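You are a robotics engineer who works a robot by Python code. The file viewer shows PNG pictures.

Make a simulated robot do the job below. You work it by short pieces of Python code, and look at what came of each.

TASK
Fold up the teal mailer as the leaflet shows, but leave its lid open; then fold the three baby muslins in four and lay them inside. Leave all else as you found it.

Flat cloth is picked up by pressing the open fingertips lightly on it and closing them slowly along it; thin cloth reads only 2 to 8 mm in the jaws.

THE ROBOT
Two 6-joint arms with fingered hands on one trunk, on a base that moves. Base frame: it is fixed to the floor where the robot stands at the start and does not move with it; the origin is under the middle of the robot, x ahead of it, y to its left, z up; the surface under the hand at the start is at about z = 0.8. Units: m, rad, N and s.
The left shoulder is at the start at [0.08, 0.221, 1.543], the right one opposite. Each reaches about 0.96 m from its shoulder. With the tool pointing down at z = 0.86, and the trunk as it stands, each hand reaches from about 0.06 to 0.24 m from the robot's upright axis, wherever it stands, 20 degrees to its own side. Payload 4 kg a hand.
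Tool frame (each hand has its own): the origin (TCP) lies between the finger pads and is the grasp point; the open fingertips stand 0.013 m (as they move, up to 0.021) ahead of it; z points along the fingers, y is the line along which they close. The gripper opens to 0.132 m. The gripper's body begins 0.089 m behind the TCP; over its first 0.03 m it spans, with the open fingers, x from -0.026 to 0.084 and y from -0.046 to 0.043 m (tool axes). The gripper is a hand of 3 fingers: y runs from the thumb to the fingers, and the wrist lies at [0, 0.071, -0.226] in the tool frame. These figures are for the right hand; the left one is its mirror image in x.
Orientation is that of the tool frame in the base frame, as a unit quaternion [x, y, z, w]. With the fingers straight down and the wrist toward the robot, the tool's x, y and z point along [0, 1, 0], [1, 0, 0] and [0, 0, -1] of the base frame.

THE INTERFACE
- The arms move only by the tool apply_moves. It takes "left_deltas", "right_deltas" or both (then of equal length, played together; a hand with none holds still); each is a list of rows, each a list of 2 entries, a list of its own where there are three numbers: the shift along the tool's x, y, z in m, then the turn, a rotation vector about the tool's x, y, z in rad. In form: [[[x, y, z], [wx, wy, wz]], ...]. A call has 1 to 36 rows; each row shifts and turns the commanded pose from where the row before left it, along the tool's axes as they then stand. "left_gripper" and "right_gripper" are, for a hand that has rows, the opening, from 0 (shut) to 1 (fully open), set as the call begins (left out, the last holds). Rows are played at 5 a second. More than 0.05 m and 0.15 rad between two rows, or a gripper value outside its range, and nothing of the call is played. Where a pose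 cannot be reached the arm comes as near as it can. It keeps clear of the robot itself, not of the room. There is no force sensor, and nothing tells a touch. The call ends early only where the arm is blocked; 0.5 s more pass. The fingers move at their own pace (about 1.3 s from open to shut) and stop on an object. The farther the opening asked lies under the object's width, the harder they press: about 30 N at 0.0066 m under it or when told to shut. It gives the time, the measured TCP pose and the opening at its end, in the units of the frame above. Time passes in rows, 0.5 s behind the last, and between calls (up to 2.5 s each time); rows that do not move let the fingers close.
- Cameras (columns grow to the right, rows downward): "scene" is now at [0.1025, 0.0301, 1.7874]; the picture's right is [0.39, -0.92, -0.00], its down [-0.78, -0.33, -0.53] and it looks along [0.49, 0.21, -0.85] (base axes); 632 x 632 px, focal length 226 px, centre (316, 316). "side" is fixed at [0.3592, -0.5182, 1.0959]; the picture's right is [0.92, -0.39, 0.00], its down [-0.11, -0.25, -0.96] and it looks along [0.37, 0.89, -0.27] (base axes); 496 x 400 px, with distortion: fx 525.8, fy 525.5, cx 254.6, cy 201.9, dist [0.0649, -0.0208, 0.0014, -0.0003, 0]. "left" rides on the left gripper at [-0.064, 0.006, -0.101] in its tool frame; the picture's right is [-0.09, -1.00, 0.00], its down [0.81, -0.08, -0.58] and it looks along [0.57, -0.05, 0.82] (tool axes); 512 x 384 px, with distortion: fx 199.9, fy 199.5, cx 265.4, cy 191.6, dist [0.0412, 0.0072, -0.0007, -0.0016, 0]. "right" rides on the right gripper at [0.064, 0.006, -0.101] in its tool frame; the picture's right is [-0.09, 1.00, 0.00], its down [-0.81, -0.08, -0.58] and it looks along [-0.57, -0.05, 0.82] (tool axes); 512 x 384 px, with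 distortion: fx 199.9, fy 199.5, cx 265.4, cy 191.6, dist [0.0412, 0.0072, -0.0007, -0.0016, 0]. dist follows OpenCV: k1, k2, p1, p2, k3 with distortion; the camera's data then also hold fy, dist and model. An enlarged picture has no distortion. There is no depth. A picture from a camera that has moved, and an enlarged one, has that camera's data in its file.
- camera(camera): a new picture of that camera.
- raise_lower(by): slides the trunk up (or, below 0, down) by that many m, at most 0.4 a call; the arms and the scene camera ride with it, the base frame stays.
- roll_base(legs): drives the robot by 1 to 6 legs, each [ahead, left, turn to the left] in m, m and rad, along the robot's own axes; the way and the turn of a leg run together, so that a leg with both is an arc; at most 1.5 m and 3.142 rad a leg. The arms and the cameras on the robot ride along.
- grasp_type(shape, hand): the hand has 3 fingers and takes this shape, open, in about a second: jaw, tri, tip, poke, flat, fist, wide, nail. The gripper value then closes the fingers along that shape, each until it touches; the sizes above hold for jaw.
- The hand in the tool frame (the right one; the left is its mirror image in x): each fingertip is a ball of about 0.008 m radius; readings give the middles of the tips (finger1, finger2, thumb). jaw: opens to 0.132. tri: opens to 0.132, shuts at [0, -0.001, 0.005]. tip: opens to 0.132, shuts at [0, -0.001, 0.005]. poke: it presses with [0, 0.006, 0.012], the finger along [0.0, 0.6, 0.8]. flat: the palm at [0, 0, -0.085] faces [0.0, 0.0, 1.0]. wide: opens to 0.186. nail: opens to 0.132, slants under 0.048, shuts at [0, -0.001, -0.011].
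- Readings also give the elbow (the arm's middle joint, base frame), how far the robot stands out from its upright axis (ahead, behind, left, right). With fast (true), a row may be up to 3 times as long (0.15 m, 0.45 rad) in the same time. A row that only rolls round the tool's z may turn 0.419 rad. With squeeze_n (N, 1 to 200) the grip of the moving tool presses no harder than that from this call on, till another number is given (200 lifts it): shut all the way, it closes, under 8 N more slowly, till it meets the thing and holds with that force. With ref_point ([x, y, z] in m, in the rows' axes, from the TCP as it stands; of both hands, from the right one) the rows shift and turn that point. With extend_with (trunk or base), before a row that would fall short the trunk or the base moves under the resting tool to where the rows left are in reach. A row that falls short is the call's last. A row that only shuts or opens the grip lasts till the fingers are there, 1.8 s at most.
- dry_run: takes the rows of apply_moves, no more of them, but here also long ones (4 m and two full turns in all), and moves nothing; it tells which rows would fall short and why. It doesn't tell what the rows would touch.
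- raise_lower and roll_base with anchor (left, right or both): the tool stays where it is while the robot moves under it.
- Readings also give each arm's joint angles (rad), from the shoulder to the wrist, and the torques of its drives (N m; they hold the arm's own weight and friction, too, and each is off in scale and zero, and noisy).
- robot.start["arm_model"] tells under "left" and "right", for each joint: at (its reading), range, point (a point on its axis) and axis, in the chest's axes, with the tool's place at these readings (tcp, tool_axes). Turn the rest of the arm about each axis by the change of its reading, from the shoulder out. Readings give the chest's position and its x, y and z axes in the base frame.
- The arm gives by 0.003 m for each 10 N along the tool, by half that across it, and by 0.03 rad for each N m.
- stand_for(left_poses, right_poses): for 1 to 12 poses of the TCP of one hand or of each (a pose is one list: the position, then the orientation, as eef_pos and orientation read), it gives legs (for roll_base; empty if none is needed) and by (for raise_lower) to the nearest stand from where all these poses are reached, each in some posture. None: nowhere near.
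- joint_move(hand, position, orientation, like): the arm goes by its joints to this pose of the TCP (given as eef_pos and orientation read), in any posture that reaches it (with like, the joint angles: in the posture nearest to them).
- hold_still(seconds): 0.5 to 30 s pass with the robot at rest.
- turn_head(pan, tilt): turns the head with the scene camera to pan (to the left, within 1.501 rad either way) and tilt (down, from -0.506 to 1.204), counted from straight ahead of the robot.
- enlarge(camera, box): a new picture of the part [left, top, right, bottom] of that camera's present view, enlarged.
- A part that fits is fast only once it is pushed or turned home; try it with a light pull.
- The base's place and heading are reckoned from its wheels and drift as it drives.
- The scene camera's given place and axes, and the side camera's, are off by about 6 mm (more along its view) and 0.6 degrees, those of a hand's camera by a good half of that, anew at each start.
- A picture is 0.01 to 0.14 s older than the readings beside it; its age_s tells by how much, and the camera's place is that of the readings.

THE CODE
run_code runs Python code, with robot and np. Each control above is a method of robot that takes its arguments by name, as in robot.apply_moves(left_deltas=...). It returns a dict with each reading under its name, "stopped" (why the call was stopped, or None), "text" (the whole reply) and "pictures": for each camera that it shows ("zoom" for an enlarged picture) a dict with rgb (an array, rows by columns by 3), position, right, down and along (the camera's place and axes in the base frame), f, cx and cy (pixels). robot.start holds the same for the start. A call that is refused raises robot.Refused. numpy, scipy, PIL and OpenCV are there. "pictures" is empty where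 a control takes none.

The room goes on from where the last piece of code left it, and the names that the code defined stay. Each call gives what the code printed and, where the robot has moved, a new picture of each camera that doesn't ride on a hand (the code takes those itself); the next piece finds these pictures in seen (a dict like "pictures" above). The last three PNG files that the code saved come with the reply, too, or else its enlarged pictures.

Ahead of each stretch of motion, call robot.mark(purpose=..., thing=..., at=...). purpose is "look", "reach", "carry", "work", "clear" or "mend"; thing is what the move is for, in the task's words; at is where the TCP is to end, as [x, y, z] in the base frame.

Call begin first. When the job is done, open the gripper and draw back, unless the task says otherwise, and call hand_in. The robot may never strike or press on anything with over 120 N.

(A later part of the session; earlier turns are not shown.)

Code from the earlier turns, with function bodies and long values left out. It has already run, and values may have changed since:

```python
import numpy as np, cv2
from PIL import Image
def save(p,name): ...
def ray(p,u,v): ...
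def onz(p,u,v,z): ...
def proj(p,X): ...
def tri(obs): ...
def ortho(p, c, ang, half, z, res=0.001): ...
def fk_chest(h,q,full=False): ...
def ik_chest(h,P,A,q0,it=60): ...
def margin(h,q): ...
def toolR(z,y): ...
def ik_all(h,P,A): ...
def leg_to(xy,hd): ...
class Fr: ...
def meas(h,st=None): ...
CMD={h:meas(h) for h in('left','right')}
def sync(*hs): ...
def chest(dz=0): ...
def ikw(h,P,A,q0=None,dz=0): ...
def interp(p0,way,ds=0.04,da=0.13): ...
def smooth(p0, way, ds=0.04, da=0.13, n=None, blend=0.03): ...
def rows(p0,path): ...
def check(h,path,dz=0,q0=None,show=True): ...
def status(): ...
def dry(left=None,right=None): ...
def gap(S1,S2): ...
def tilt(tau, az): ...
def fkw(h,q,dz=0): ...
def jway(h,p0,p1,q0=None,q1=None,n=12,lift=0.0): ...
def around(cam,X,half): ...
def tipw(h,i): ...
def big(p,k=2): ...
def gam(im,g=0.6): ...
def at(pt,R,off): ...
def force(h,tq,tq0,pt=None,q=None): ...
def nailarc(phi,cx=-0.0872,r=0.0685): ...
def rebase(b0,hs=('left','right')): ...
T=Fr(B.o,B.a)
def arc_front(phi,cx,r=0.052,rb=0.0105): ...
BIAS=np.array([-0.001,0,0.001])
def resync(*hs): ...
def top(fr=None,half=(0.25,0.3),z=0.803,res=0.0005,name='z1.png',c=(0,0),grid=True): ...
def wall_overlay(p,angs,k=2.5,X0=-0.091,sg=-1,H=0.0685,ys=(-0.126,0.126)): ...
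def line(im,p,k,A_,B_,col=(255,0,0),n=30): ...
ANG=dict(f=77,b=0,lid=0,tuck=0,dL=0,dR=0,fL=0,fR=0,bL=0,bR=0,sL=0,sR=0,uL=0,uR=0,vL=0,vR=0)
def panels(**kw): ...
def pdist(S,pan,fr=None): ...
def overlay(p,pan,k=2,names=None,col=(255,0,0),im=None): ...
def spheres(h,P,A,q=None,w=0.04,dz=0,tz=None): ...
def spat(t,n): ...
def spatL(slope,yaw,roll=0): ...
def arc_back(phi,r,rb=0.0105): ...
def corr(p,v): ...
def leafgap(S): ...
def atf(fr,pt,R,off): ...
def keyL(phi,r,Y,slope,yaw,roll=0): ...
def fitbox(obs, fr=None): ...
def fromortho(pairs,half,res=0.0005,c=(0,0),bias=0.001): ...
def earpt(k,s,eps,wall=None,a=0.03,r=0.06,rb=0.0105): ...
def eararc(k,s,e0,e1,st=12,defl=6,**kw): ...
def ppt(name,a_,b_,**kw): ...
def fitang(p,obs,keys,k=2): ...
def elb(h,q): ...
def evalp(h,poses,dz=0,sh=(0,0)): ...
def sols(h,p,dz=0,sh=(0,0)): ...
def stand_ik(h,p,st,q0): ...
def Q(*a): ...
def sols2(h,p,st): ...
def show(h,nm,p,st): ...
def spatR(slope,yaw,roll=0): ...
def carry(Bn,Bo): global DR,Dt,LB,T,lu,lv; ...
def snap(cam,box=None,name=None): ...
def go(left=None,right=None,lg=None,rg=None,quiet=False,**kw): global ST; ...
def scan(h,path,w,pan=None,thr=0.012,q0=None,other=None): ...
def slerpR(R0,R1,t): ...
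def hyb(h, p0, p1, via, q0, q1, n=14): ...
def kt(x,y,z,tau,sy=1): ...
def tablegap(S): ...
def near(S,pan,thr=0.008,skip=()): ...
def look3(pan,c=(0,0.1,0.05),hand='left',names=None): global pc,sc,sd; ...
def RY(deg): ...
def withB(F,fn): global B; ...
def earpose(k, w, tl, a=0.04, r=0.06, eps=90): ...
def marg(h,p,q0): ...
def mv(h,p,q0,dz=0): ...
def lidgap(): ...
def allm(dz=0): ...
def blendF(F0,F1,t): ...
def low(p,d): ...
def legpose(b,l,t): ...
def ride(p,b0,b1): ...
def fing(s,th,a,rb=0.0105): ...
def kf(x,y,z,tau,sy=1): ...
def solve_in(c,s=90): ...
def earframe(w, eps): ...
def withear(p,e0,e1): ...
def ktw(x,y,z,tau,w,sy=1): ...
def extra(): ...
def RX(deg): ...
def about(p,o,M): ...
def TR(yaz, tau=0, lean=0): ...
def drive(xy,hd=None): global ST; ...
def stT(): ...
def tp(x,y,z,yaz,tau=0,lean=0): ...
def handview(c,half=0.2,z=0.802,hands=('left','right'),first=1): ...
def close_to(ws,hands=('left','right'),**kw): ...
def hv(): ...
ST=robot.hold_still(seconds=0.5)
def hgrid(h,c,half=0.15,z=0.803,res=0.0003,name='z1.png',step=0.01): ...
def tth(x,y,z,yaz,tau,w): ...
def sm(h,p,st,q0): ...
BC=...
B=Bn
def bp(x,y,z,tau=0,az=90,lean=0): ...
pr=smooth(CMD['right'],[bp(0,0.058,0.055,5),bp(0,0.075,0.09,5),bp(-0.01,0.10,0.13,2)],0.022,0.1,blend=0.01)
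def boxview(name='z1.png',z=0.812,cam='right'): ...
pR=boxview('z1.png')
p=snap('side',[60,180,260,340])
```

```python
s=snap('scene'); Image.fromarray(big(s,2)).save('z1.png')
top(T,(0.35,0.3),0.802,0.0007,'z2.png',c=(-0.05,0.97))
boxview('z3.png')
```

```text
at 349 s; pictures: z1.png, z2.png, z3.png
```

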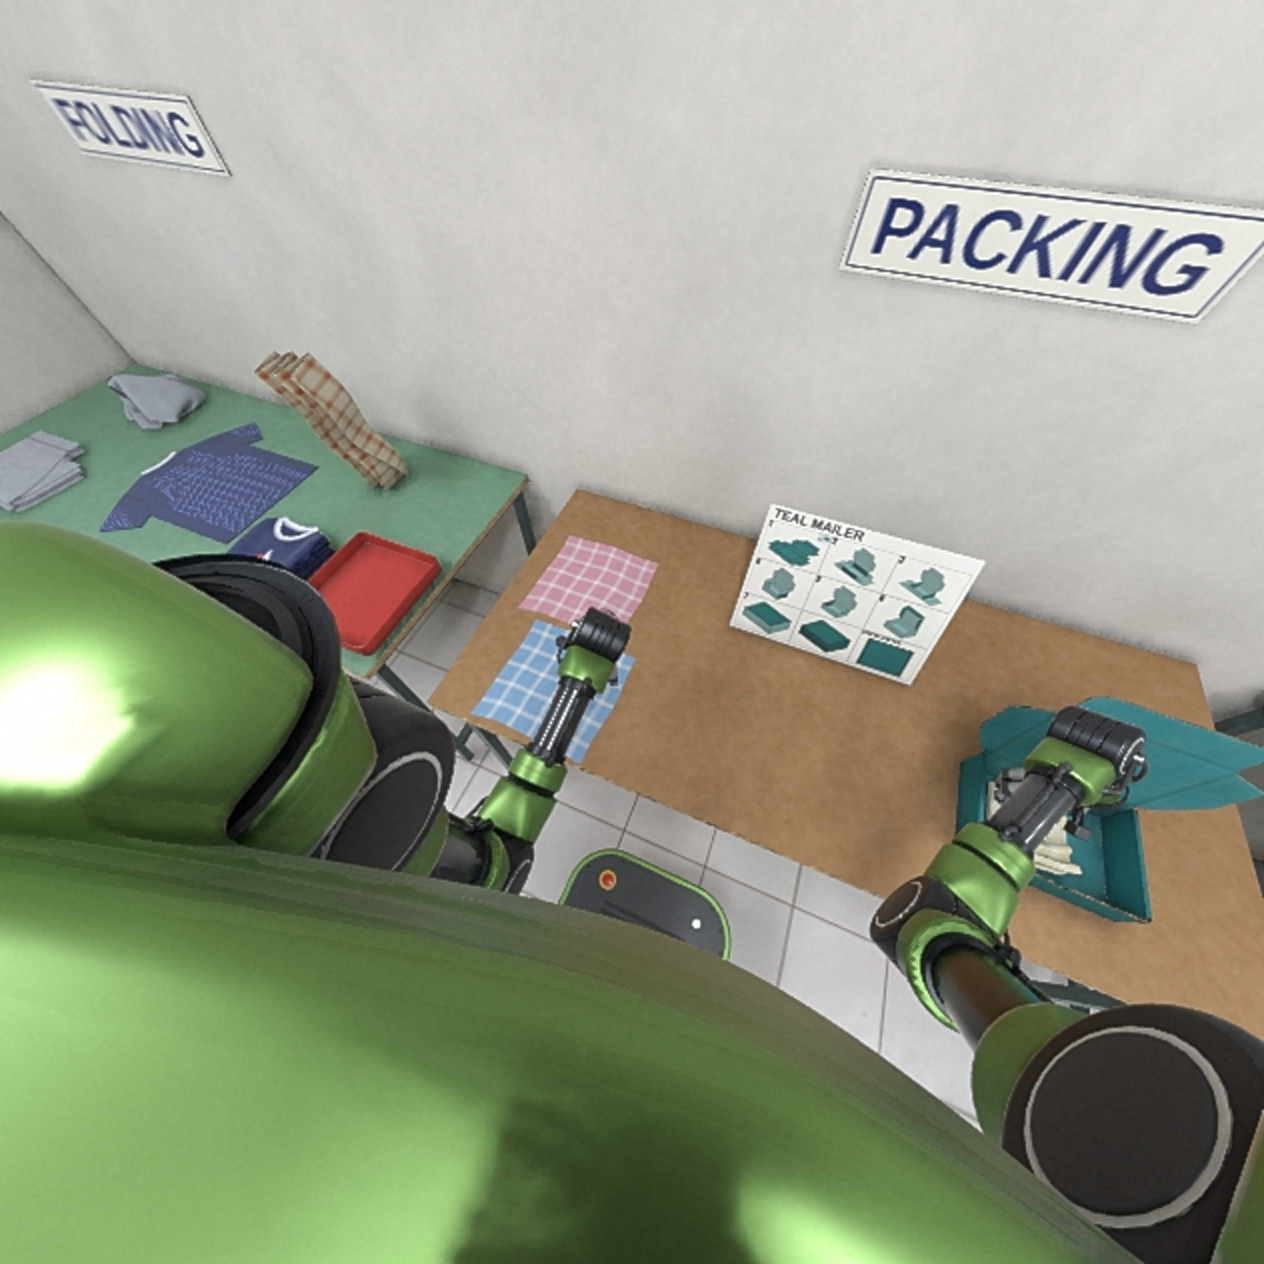

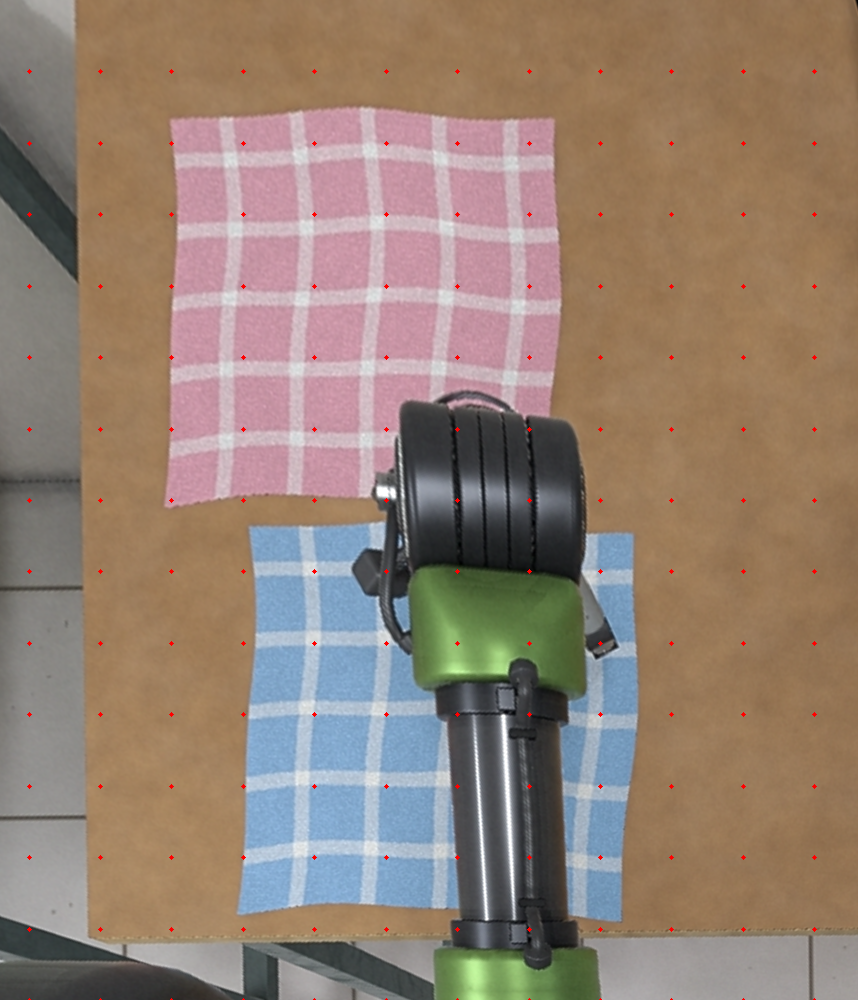

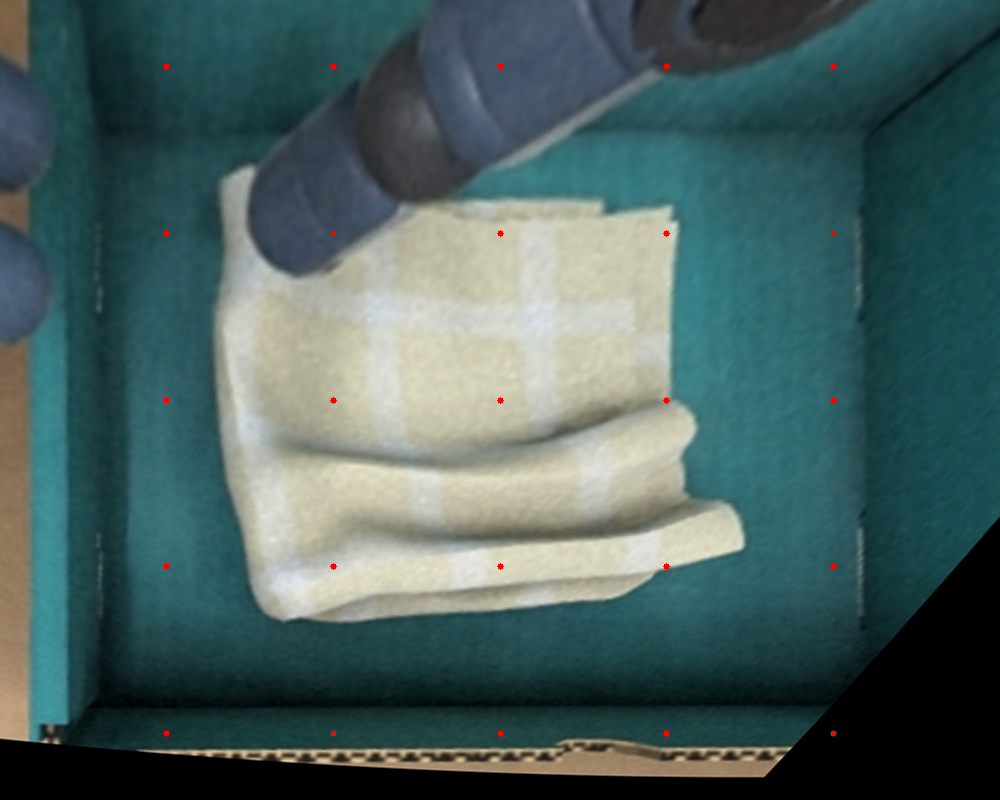

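```python
s=snap('scene')
for nm,u,v,z in [('green far',525,478,0.8),('green near',372,680,0.8),('green far .75',525,478,0.75),('green near .75',372,680,0.75),('brown fl',430,707,0.8),('brown bl',578,490,0.8),('foot',465,760,0.0),('base fl',572,870,0.2),('base fr',728,915,0.2)]:
    print(nm,T.inv(onz(s,u/2,v/2,z)).round(3))
print(ST['stands out'],ST['left_elbow'],ST['right_elbow'],ANG)
p=snap('scene',[170,320,330,480]); Image.fromarray(gam(np.asarray(p['rgb']),0.7)).save('z1.png'); print(p['rgb'].shape)
pl=p
# right hand riding out past the lid
pan=panels()
for dy in np.arange(0,0.36,0.05):
    P,A=CMD['right']; S=spheres('right',P,A,np.array(ST['right_joint angles']),0.028); S=S.copy(); S[:,:3]+=T.R@np.array([0,dy,0]); print(round(dy,2),near(S,pan,0.03),round(leafgap(S),3))
```

```text
green far [0.38  1.389 0.   ]
green near [-0.36   1.356  0.   ]
green far .75 [ 0.43  1.43 -0.05]
green near .75 [-0.349  1.395 -0.05 ]
brown fl [-0.362  1.194  0.   ]
brown bl [0.395 1.213 0.   ]
foot [-0.327  1.424 -0.8  ]
base fl [-0.506  0.847 -0.6  ]
base fr [-0.432  0.385 -0.6  ]
[0.56, 0.29, 0.33, 0.57] [-0.211, 0.698, 1.106] [0.094, 0.272, 1.132] {'f': 85, 'b': 86, 'lid': -1, 'tuck': 0, 'dL': 0, 'dR': 0, 'fL': 90, 'fR': 90, 'bL': 90, 'bR': 90, 'sL': 90, 'sR': 90, 'uL': 90, 'uR': 90, 'vL': 90, 'vR': 90}
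(632, 632, 3)
0.0  0.275
0.05  0.26
0.1  0.254
0.15  0.253
0.2  0.253
0.25  0.252
0.3  0.252
0.35  0.251
at 349 s; pictures: z1.png
```

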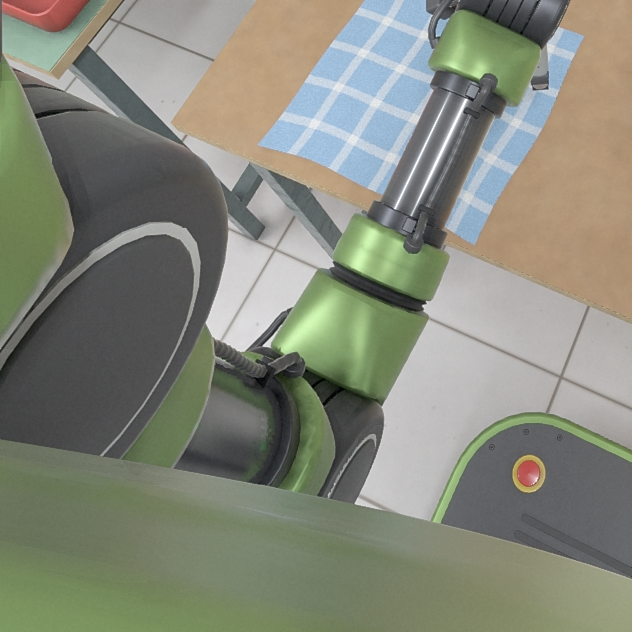

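```python
robot.mark(purpose='reach',thing='blue baby muslin',at=[float(v) for v in T.p(-0.205,0.965,0.12)])
drive((-0.662,0.962))
stT()
s=snap('scene'); Image.fromarray(big(s,2)).save('z1.png')
top(T,(0.35,0.3),0.802,0.0007,'z2.png',c=(-0.05,0.97))
```

```text
leg [-0.012  0.357 -0.001] stopped None base T [-0.66   0.968  0.   ] 0.007 t 351.5
l tcp [-0.1909  1.2176  0.12  ] off mm [-1. -0.  1.] rot [0. 0. 0.] w 0.0353 tips [[-0.2204, 1.2159, 0.1153], [-0.208, 1.1945, 0.1156], [-0.1668, 1.2302, 0.1161]]
   q [-0.012, -0.14, 0.0, 1.939, -0.339, -1.187, -2.606] tq [-0.48, 6.98, 0.26, 7.63, -0.41, 0.45, -0.2]
r tcp [-0.1512  0.4627  0.1298] off mm [-1. -0.  1.] rot [0. 0. 0.] w 0.0288 tips [[-0.1627, 0.4846, 0.1253], [-0.1385, 0.4845, 0.1257], [-0.1521, 0.4398, 0.1245]]
   q [0.48, 0.276, 0.0, 1.487, -0.59, -1.457, -2.047] tq [-0.65, 15.02, -1.36, 7.11, -0.36, 0.19, -0.19]
t 351.5 stopped None
at 352 s; pictures: scene, side, z1.png, z2.png
```

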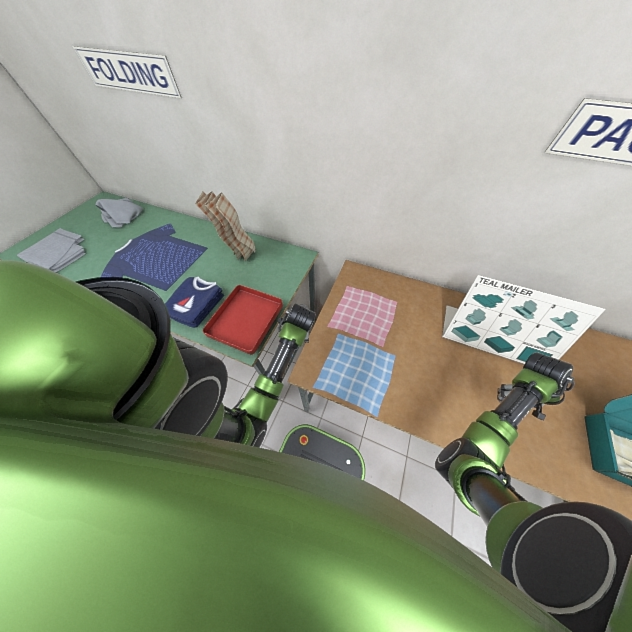

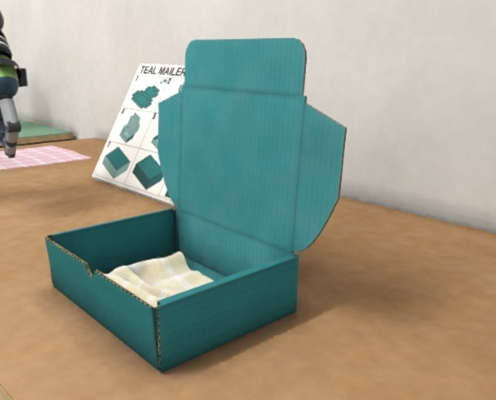

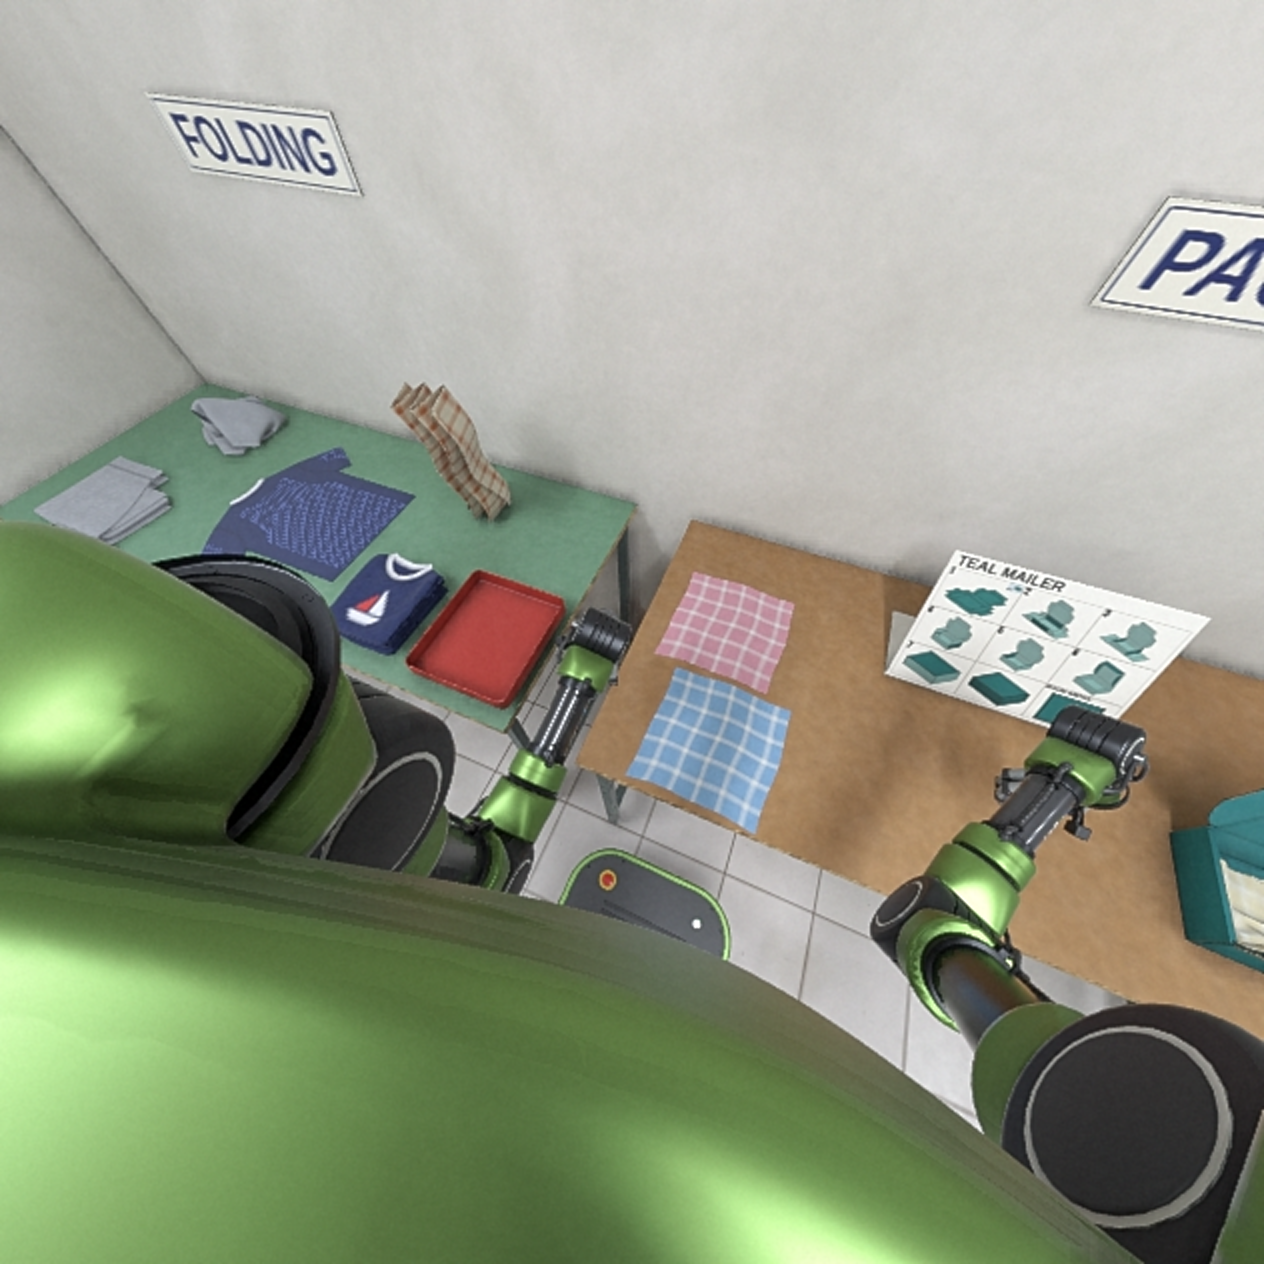

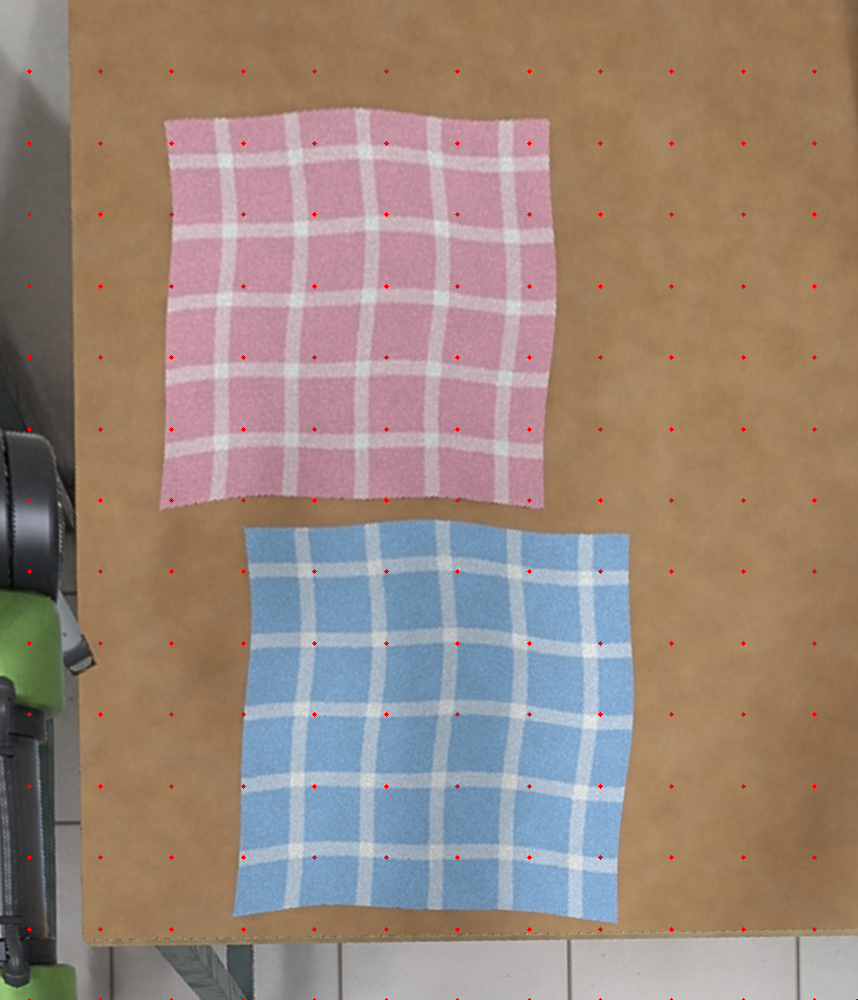

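```python
Lp=smooth(CMD['left'],[tp(-0.2,1.12,0.115,188,2,0),tp(-0.2,1.07,0.09,178.5,2.2,0)],0.045,0.14)
Rp=smooth(CMD['right'],[tp(-0.185,0.7,0.135,140,2,0),tp(-0.205,0.858,0.09,178.5,2.2,0)],0.045,0.14)
n=max(len(Lp),len(Rp))
Lp=smooth(CMD['left'],[tp(-0.2,1.12,0.115,188,2,0),tp(-0.2,1.07,0.09,178.5,2.2,0)],0.045,0.14,n=n)
ql=check('left',Lp); qr=check('right',Rp)
SL=[spheres('left',P,A,q,0.035) for (P,A),q in zip(Lp,ql)]
scan('right',Rp,0.035,other=SL); scan('left',Lp,0.035)
dry(Lp,Rp)
for h,y,q in(('left',1.07,ql[-1]),('right',0.858,qr[-1])):
    print(h,[marg(h,tp(x,y,z,178.5,t,0),q) for x,z,t in((-0.203,0.0123,2.2),(-0.19,0.08,-2),(-0.15,0.15,-8),(-0.09,0.15,-8),(-0.257,0.023,-22))])
```

```text
left rows 13 err 0.0000 margin 0.22 jump 0.03 q end [-0.35 -0.1   1.82 -0.21 -1.09 -2.79]
right rows 13 err 0.0000 margin 0.28 jump 0.09 q end [-0.35 -0.12  1.84 -0.26 -1.11 -2.72]
right rows 13 err 0.0000 margin 0.28 jump 0.09 q end [-0.35 -0.12  1.84 -0.26 -1.11 -2.72]
left rows 13 err 0.0000 margin 0.22 jump 0.03 q end [-0.35 -0.1   1.82 -0.21 -1.09 -2.79]
every row is in reach
left fingertips at the last pose, as now bent (base frame): [[0.033, 1.067, 0.886], [0.041, 1.045, 0.886], [0.087, 1.073, 0.885]]
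right fingertips at the last pose, as now bent (base frame): [[0.115, 0.846, 0.886], [0.107, 0.868, 0.886], [0.153, 0.872, 0.885]]
left ['0.28/0.23', '0.25/0.23', '0.20/0.23', '0.15/0.25', '0.75/0.28']
right ['0.35/0.23', '0.31/0.23', '0.26/0.23', '0.21/0.25', '0.75/0.28']
at 352 s; pictures: scene, side
```

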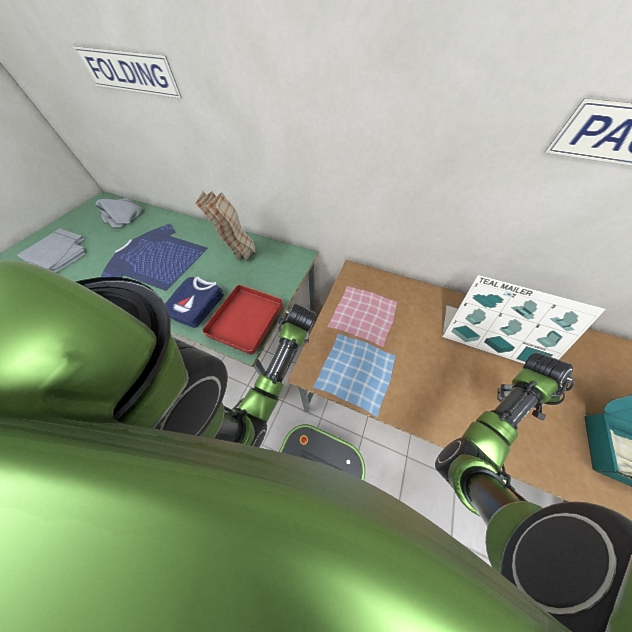

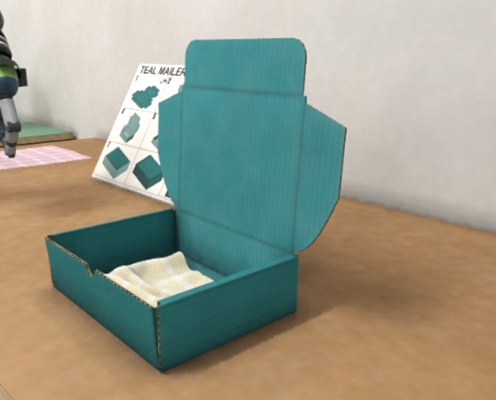

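```python
robot.mark(purpose='reach',thing='blue baby muslin',at=[float(v) for v in T.p(-0.205,0.858,0.0123)])
go(Lp,Rp,rg=0.035/0.132,quiet=True); stT()
pL=hgrid('left',(-0.205,1.0),0.17,0.802,0.00035,'z1.png'); pR=hgrid('right',(-0.205,0.93),0.17,0.802,0.00035,'z2.png')
```

```text
l tcp [-0.2001  1.0725  0.0897] off mm [-1.1  2.5  0.7] rot [-0.004 -0.002 -0.002] w 0.0353 tips [[-0.2266, 1.0858, 0.0859], [-0.2266, 1.0611, 0.0862], [-0.1731, 1.0713, 0.0849]]
   q [-0.351, -0.115, 0.0, 1.834, -0.215, -1.089, -2.782] tq [-0.28, 8.64, 0.11, 6.97, -0.1, 0.52, -0.27]
r tcp [-0.2052  0.8606  0.0911] off mm [-1.2  2.6  2.1] rot [-0.003  0.001 -0.   ] w 0.0357 tips [[-0.2309, 0.849, 0.0878], [-0.2301, 0.8735, 0.0859], [-0.1779, 0.8601, 0.086]]
   q [-0.347, -0.131, 0.0, 1.854, -0.258, -1.114, -2.724] tq [-0.68, 8.24, -1.24, 7.58, -0.23, 0.37, -0.11]
t 354.8 stopped None
at 355 s; pictures: scene, side, z1.png, z2.png
```

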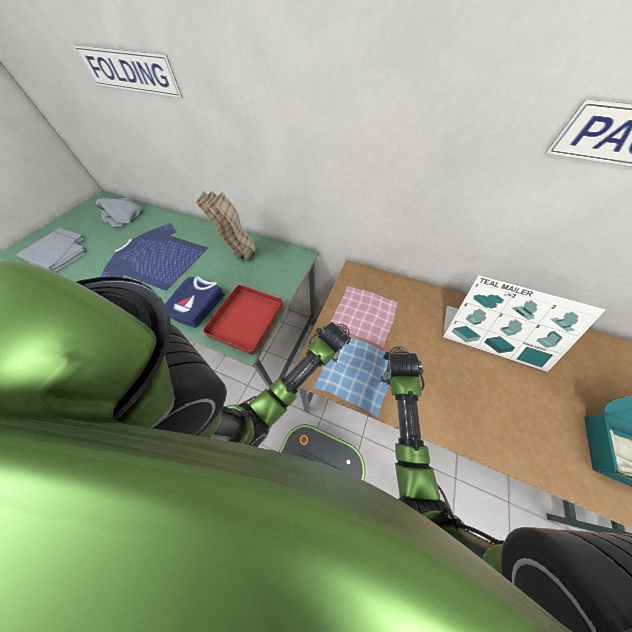

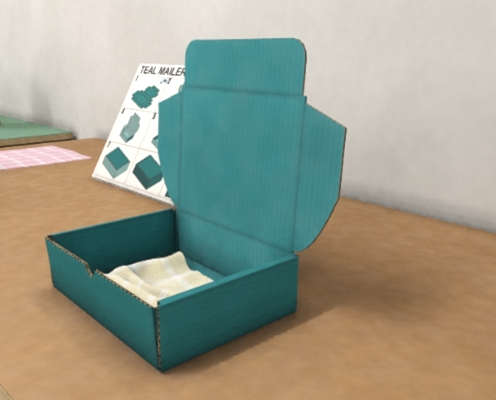

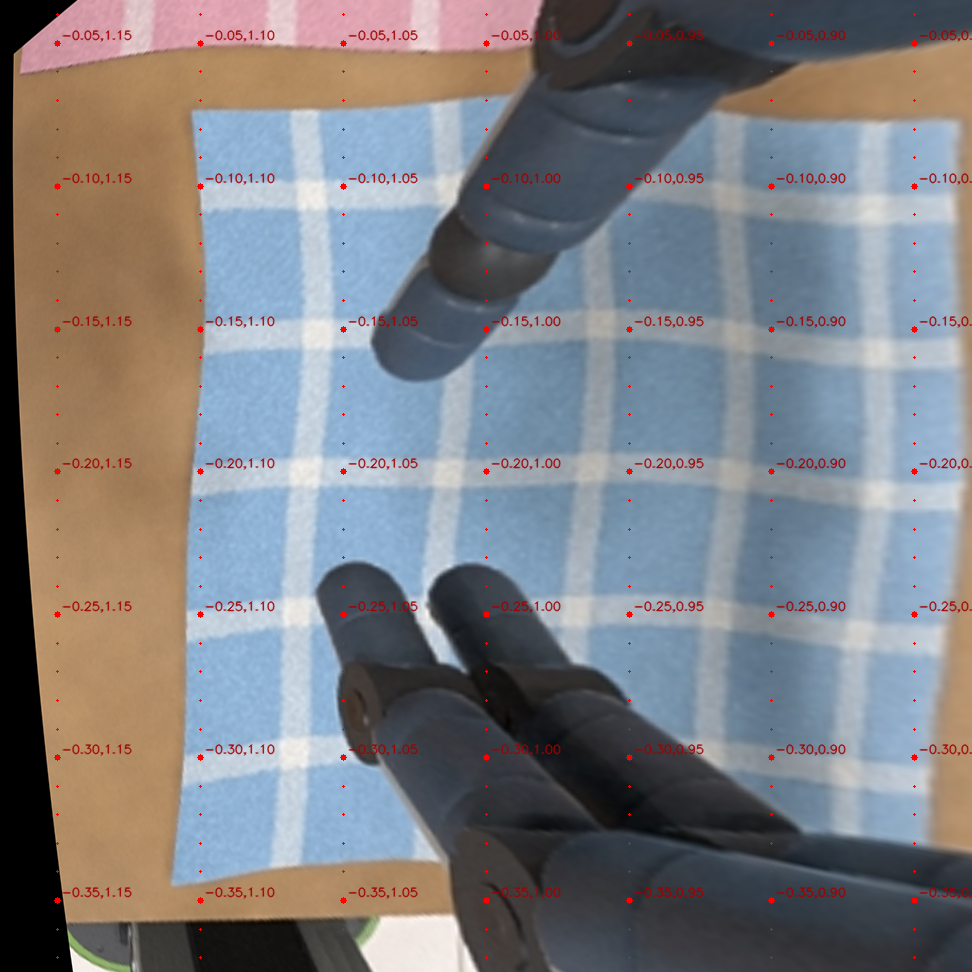

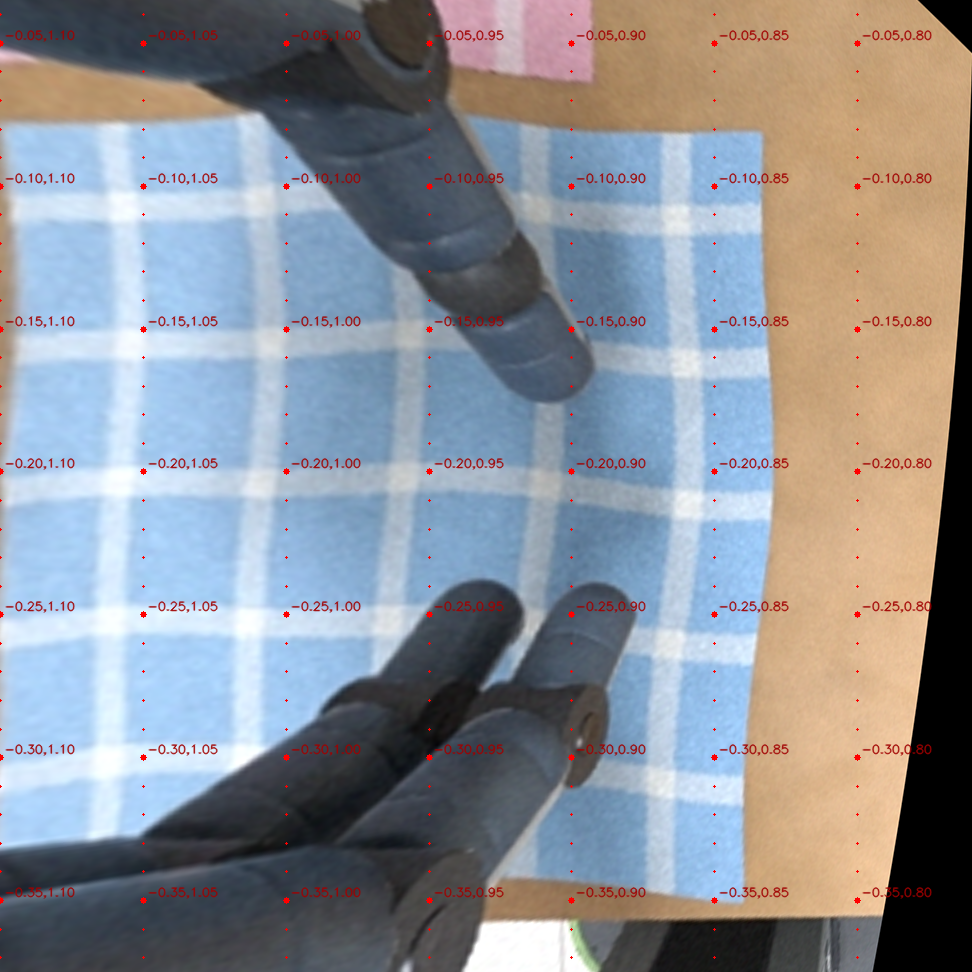

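```python
XL,YL,XR,YR=-0.2068,1.0715,-0.2158,0.8575
az=177.7
def down(h,x,y,az,z=0.0123):
    return smooth(CMD[h],[tp(x,y,0.04,az,2.2,0),tp(x,y,0.021,az,2.2,0)],0.025,0.1,n=4,blend=0.01)+[tp(x,y,0.0155,az,2.2,0),tp(x,y,z,az,2.2,0)]
Lp=down('left',XL,YL,az); Rp=down('right',XR,YR,az); print(len(Lp),len(Rp))
go(Lp,Rp,quiet=True); stT()
hv()
```

```text
6 6
l tcp [-0.2062  1.0736  0.0156] off mm [-0.4  2.1  4.3] rot [-0.005 -0.007  0.005] w 0.0353 tips [[-0.2326, 1.0871, 0.0117], [-0.2327, 1.0624, 0.012], [-0.1806, 1.0721, 0.0097]]
   q [-0.354, -0.119, 0.0, 1.618, -0.248, -0.869, -2.728] tq [-0.76, 5.73, 0.21, 4.23, 0.31, -0.06, -0.16]
r tcp [-0.2153  0.86    0.0155] off mm [-0.5  2.5  4.2] rot [-0.003 -0.008 -0.001] w 0.0357 tips [[-0.2412, 0.8488, 0.012], [-0.24, 0.8732, 0.0101], [-0.1896, 0.8593, 0.0108]]
   q [-0.358, -0.145, 0.0, 1.642, -0.316, -0.897, -2.618] tq [-0.68, 6.13, -1.31, 4.98, 0.08, 0.16, 0.03]
t 356.4 stopped None
at 356 s; pictures: scene, side, z1.png, z2.png
```

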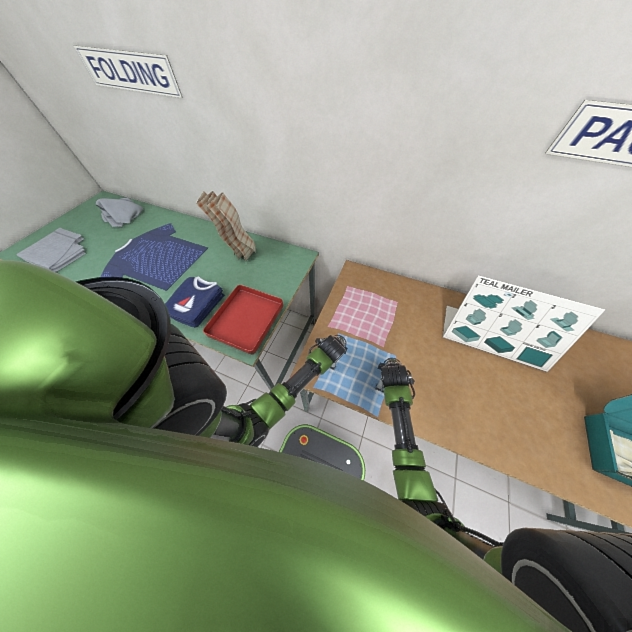

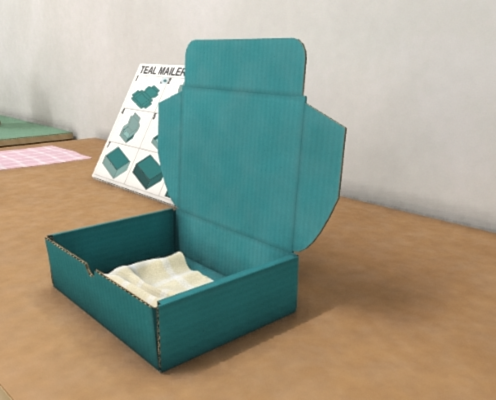

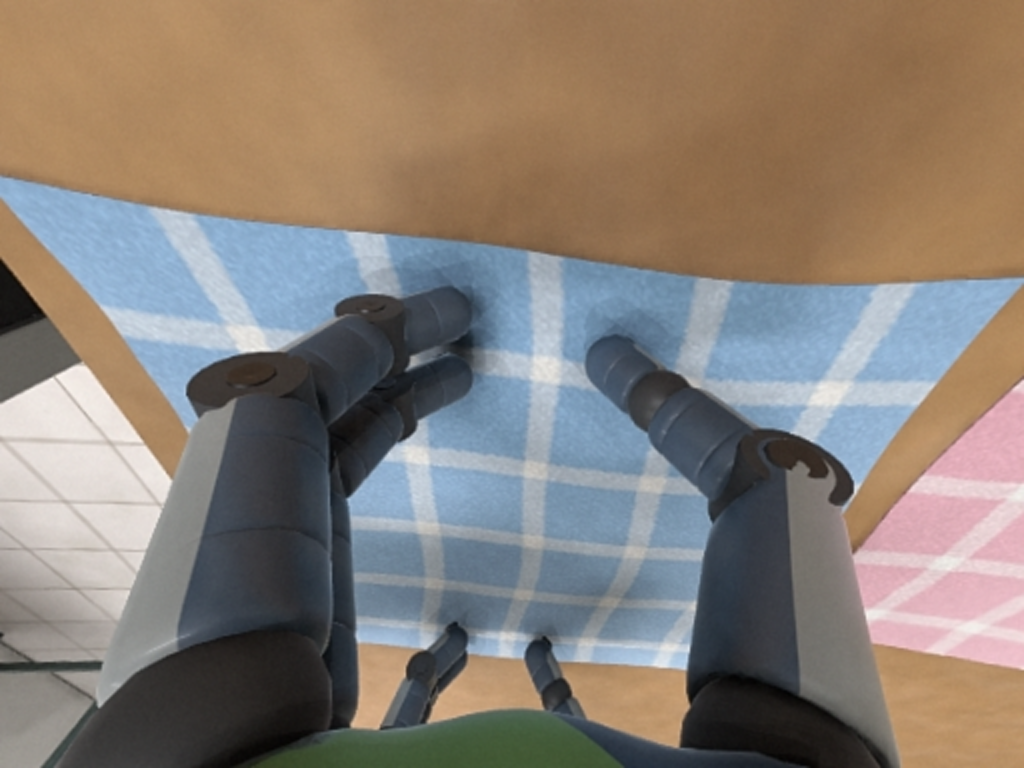

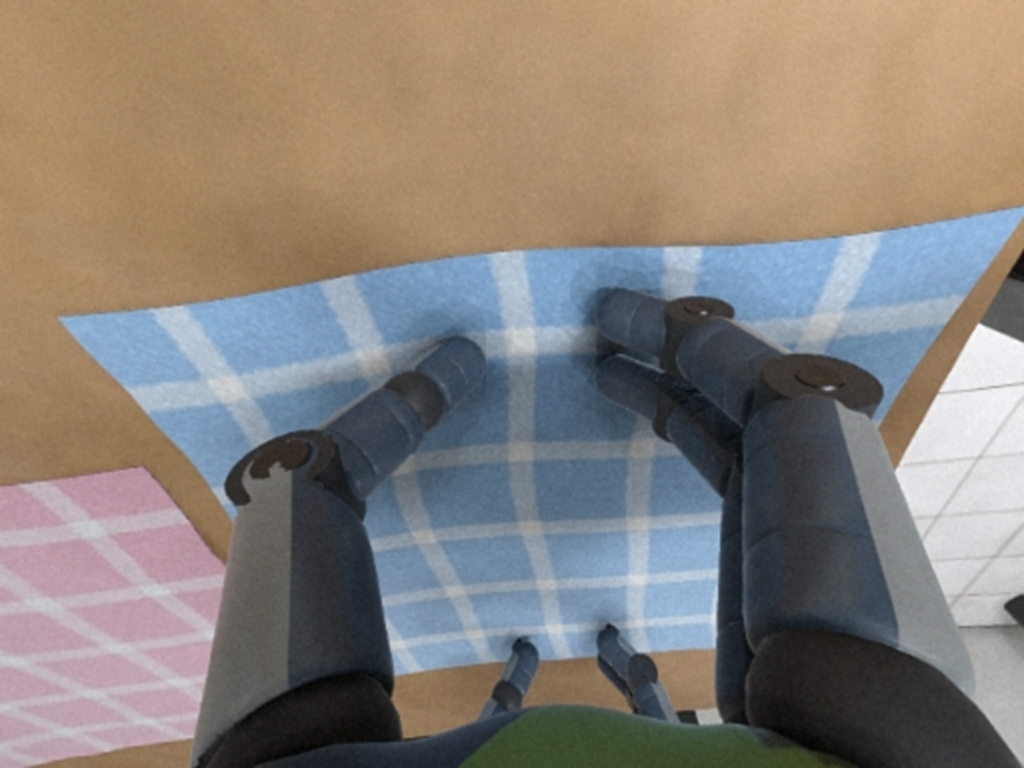

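```python
go([CMD['left']]*6,[CMD['right']]*6,lg=0,rg=0,squeeze_n=30,quiet=True); stT()
hv()
```

```text
l tcp [-0.2061  1.0733  0.0153] off mm [-0.3  1.8  4. ] rot [-0.006 -0.006  0.002] w 0.0 tips [[-0.2079, 1.085, 0.0114], [-0.2076, 1.0612, 0.0108], [-0.1996, 1.073, 0.0121]]
   q [-0.351, -0.117, 0.0, 1.616, -0.243, -0.871, -2.731] tq [-0.57, 4.8, -0.05, 4.68, -0.28, -0.03, -0.28]
r tcp [-0.2151  0.8611  0.0157] off mm [-0.3  3.6  4.4] rot [ 0.001 -0.006 -0.001] w 0.0 tips [[-0.2146, 0.8495, 0.0133], [-0.2171, 0.8734, 0.0116], [-0.2134, 0.8616, 0.0133]]
   q [-0.358, -0.143, 0.0, 1.644, -0.312, -0.897, -2.62] tq [-0.27, 5.4, -1.36, 4.39, -0.45, 0.02, -0.26]
t 358.9 stopped None
at 359 s; pictures: scene, side, z1.png, z2.png
```

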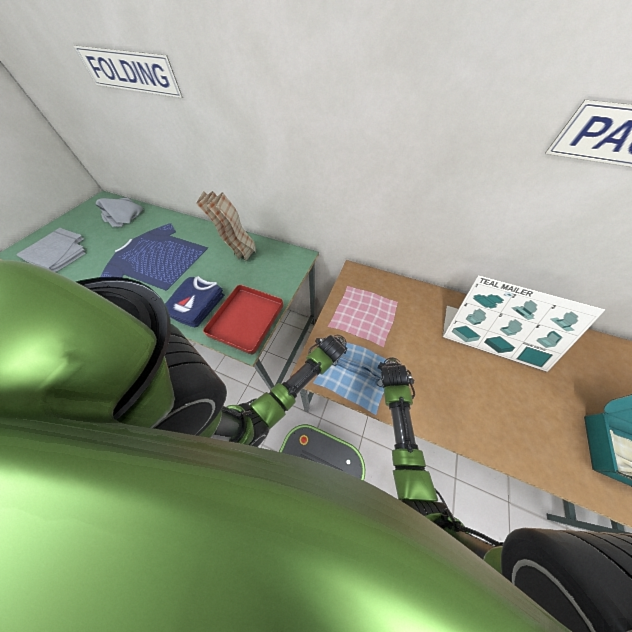

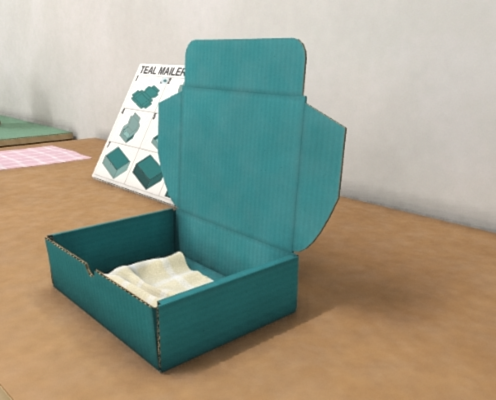

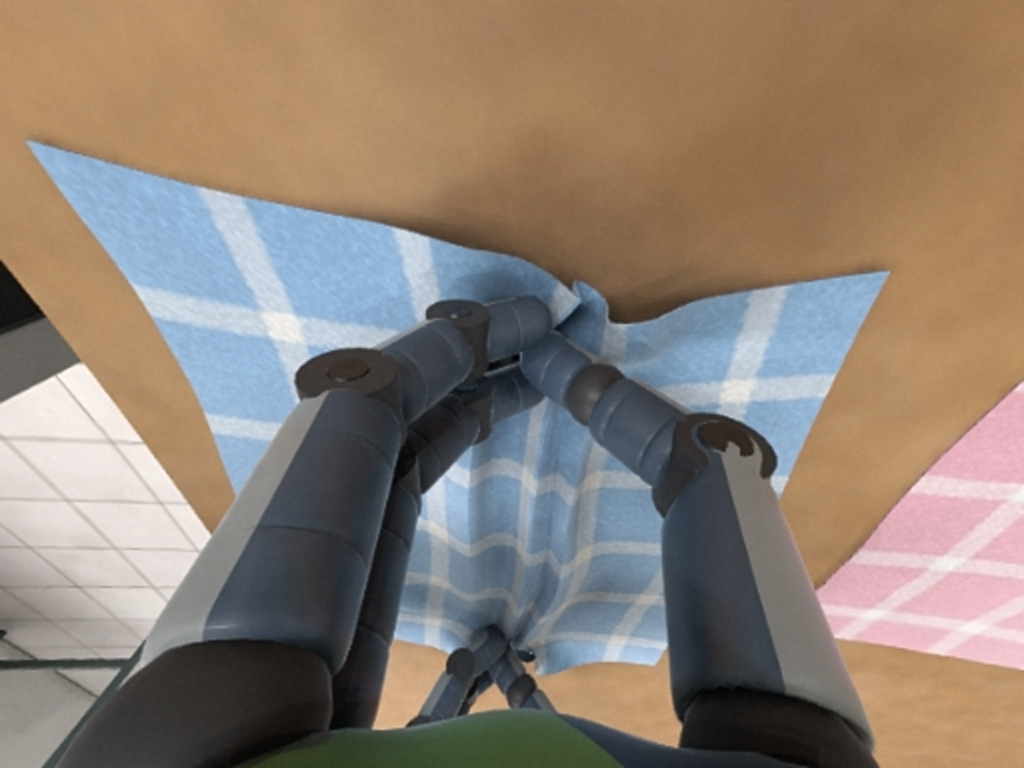

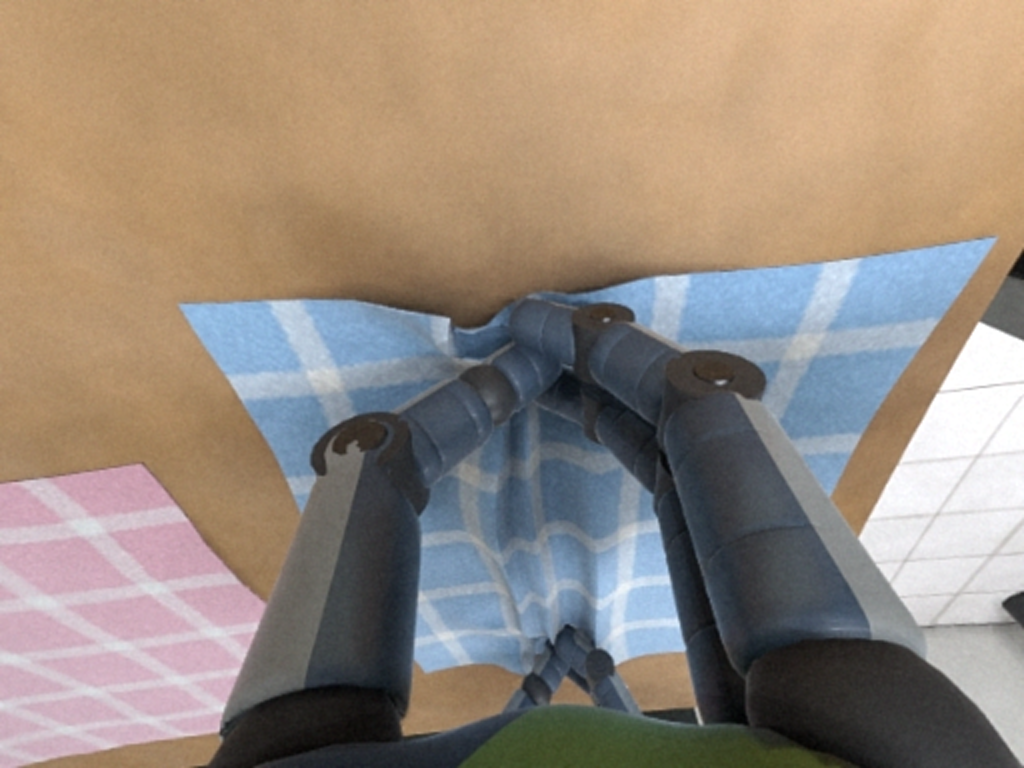

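```python
pL=hgrid('left',(-0.205,1.03),0.15,0.802,0.00035,'z1.png'); pR=hgrid('right',(-0.212,0.90),0.15,0.802,0.00035,'z2.png')
top(T,(0.2,0.2),0.802,0.0005,'z3.png',c=(-0.2,0.97))
```

```text
at 359 s; pictures: z1.png, z2.png, z3.png
```

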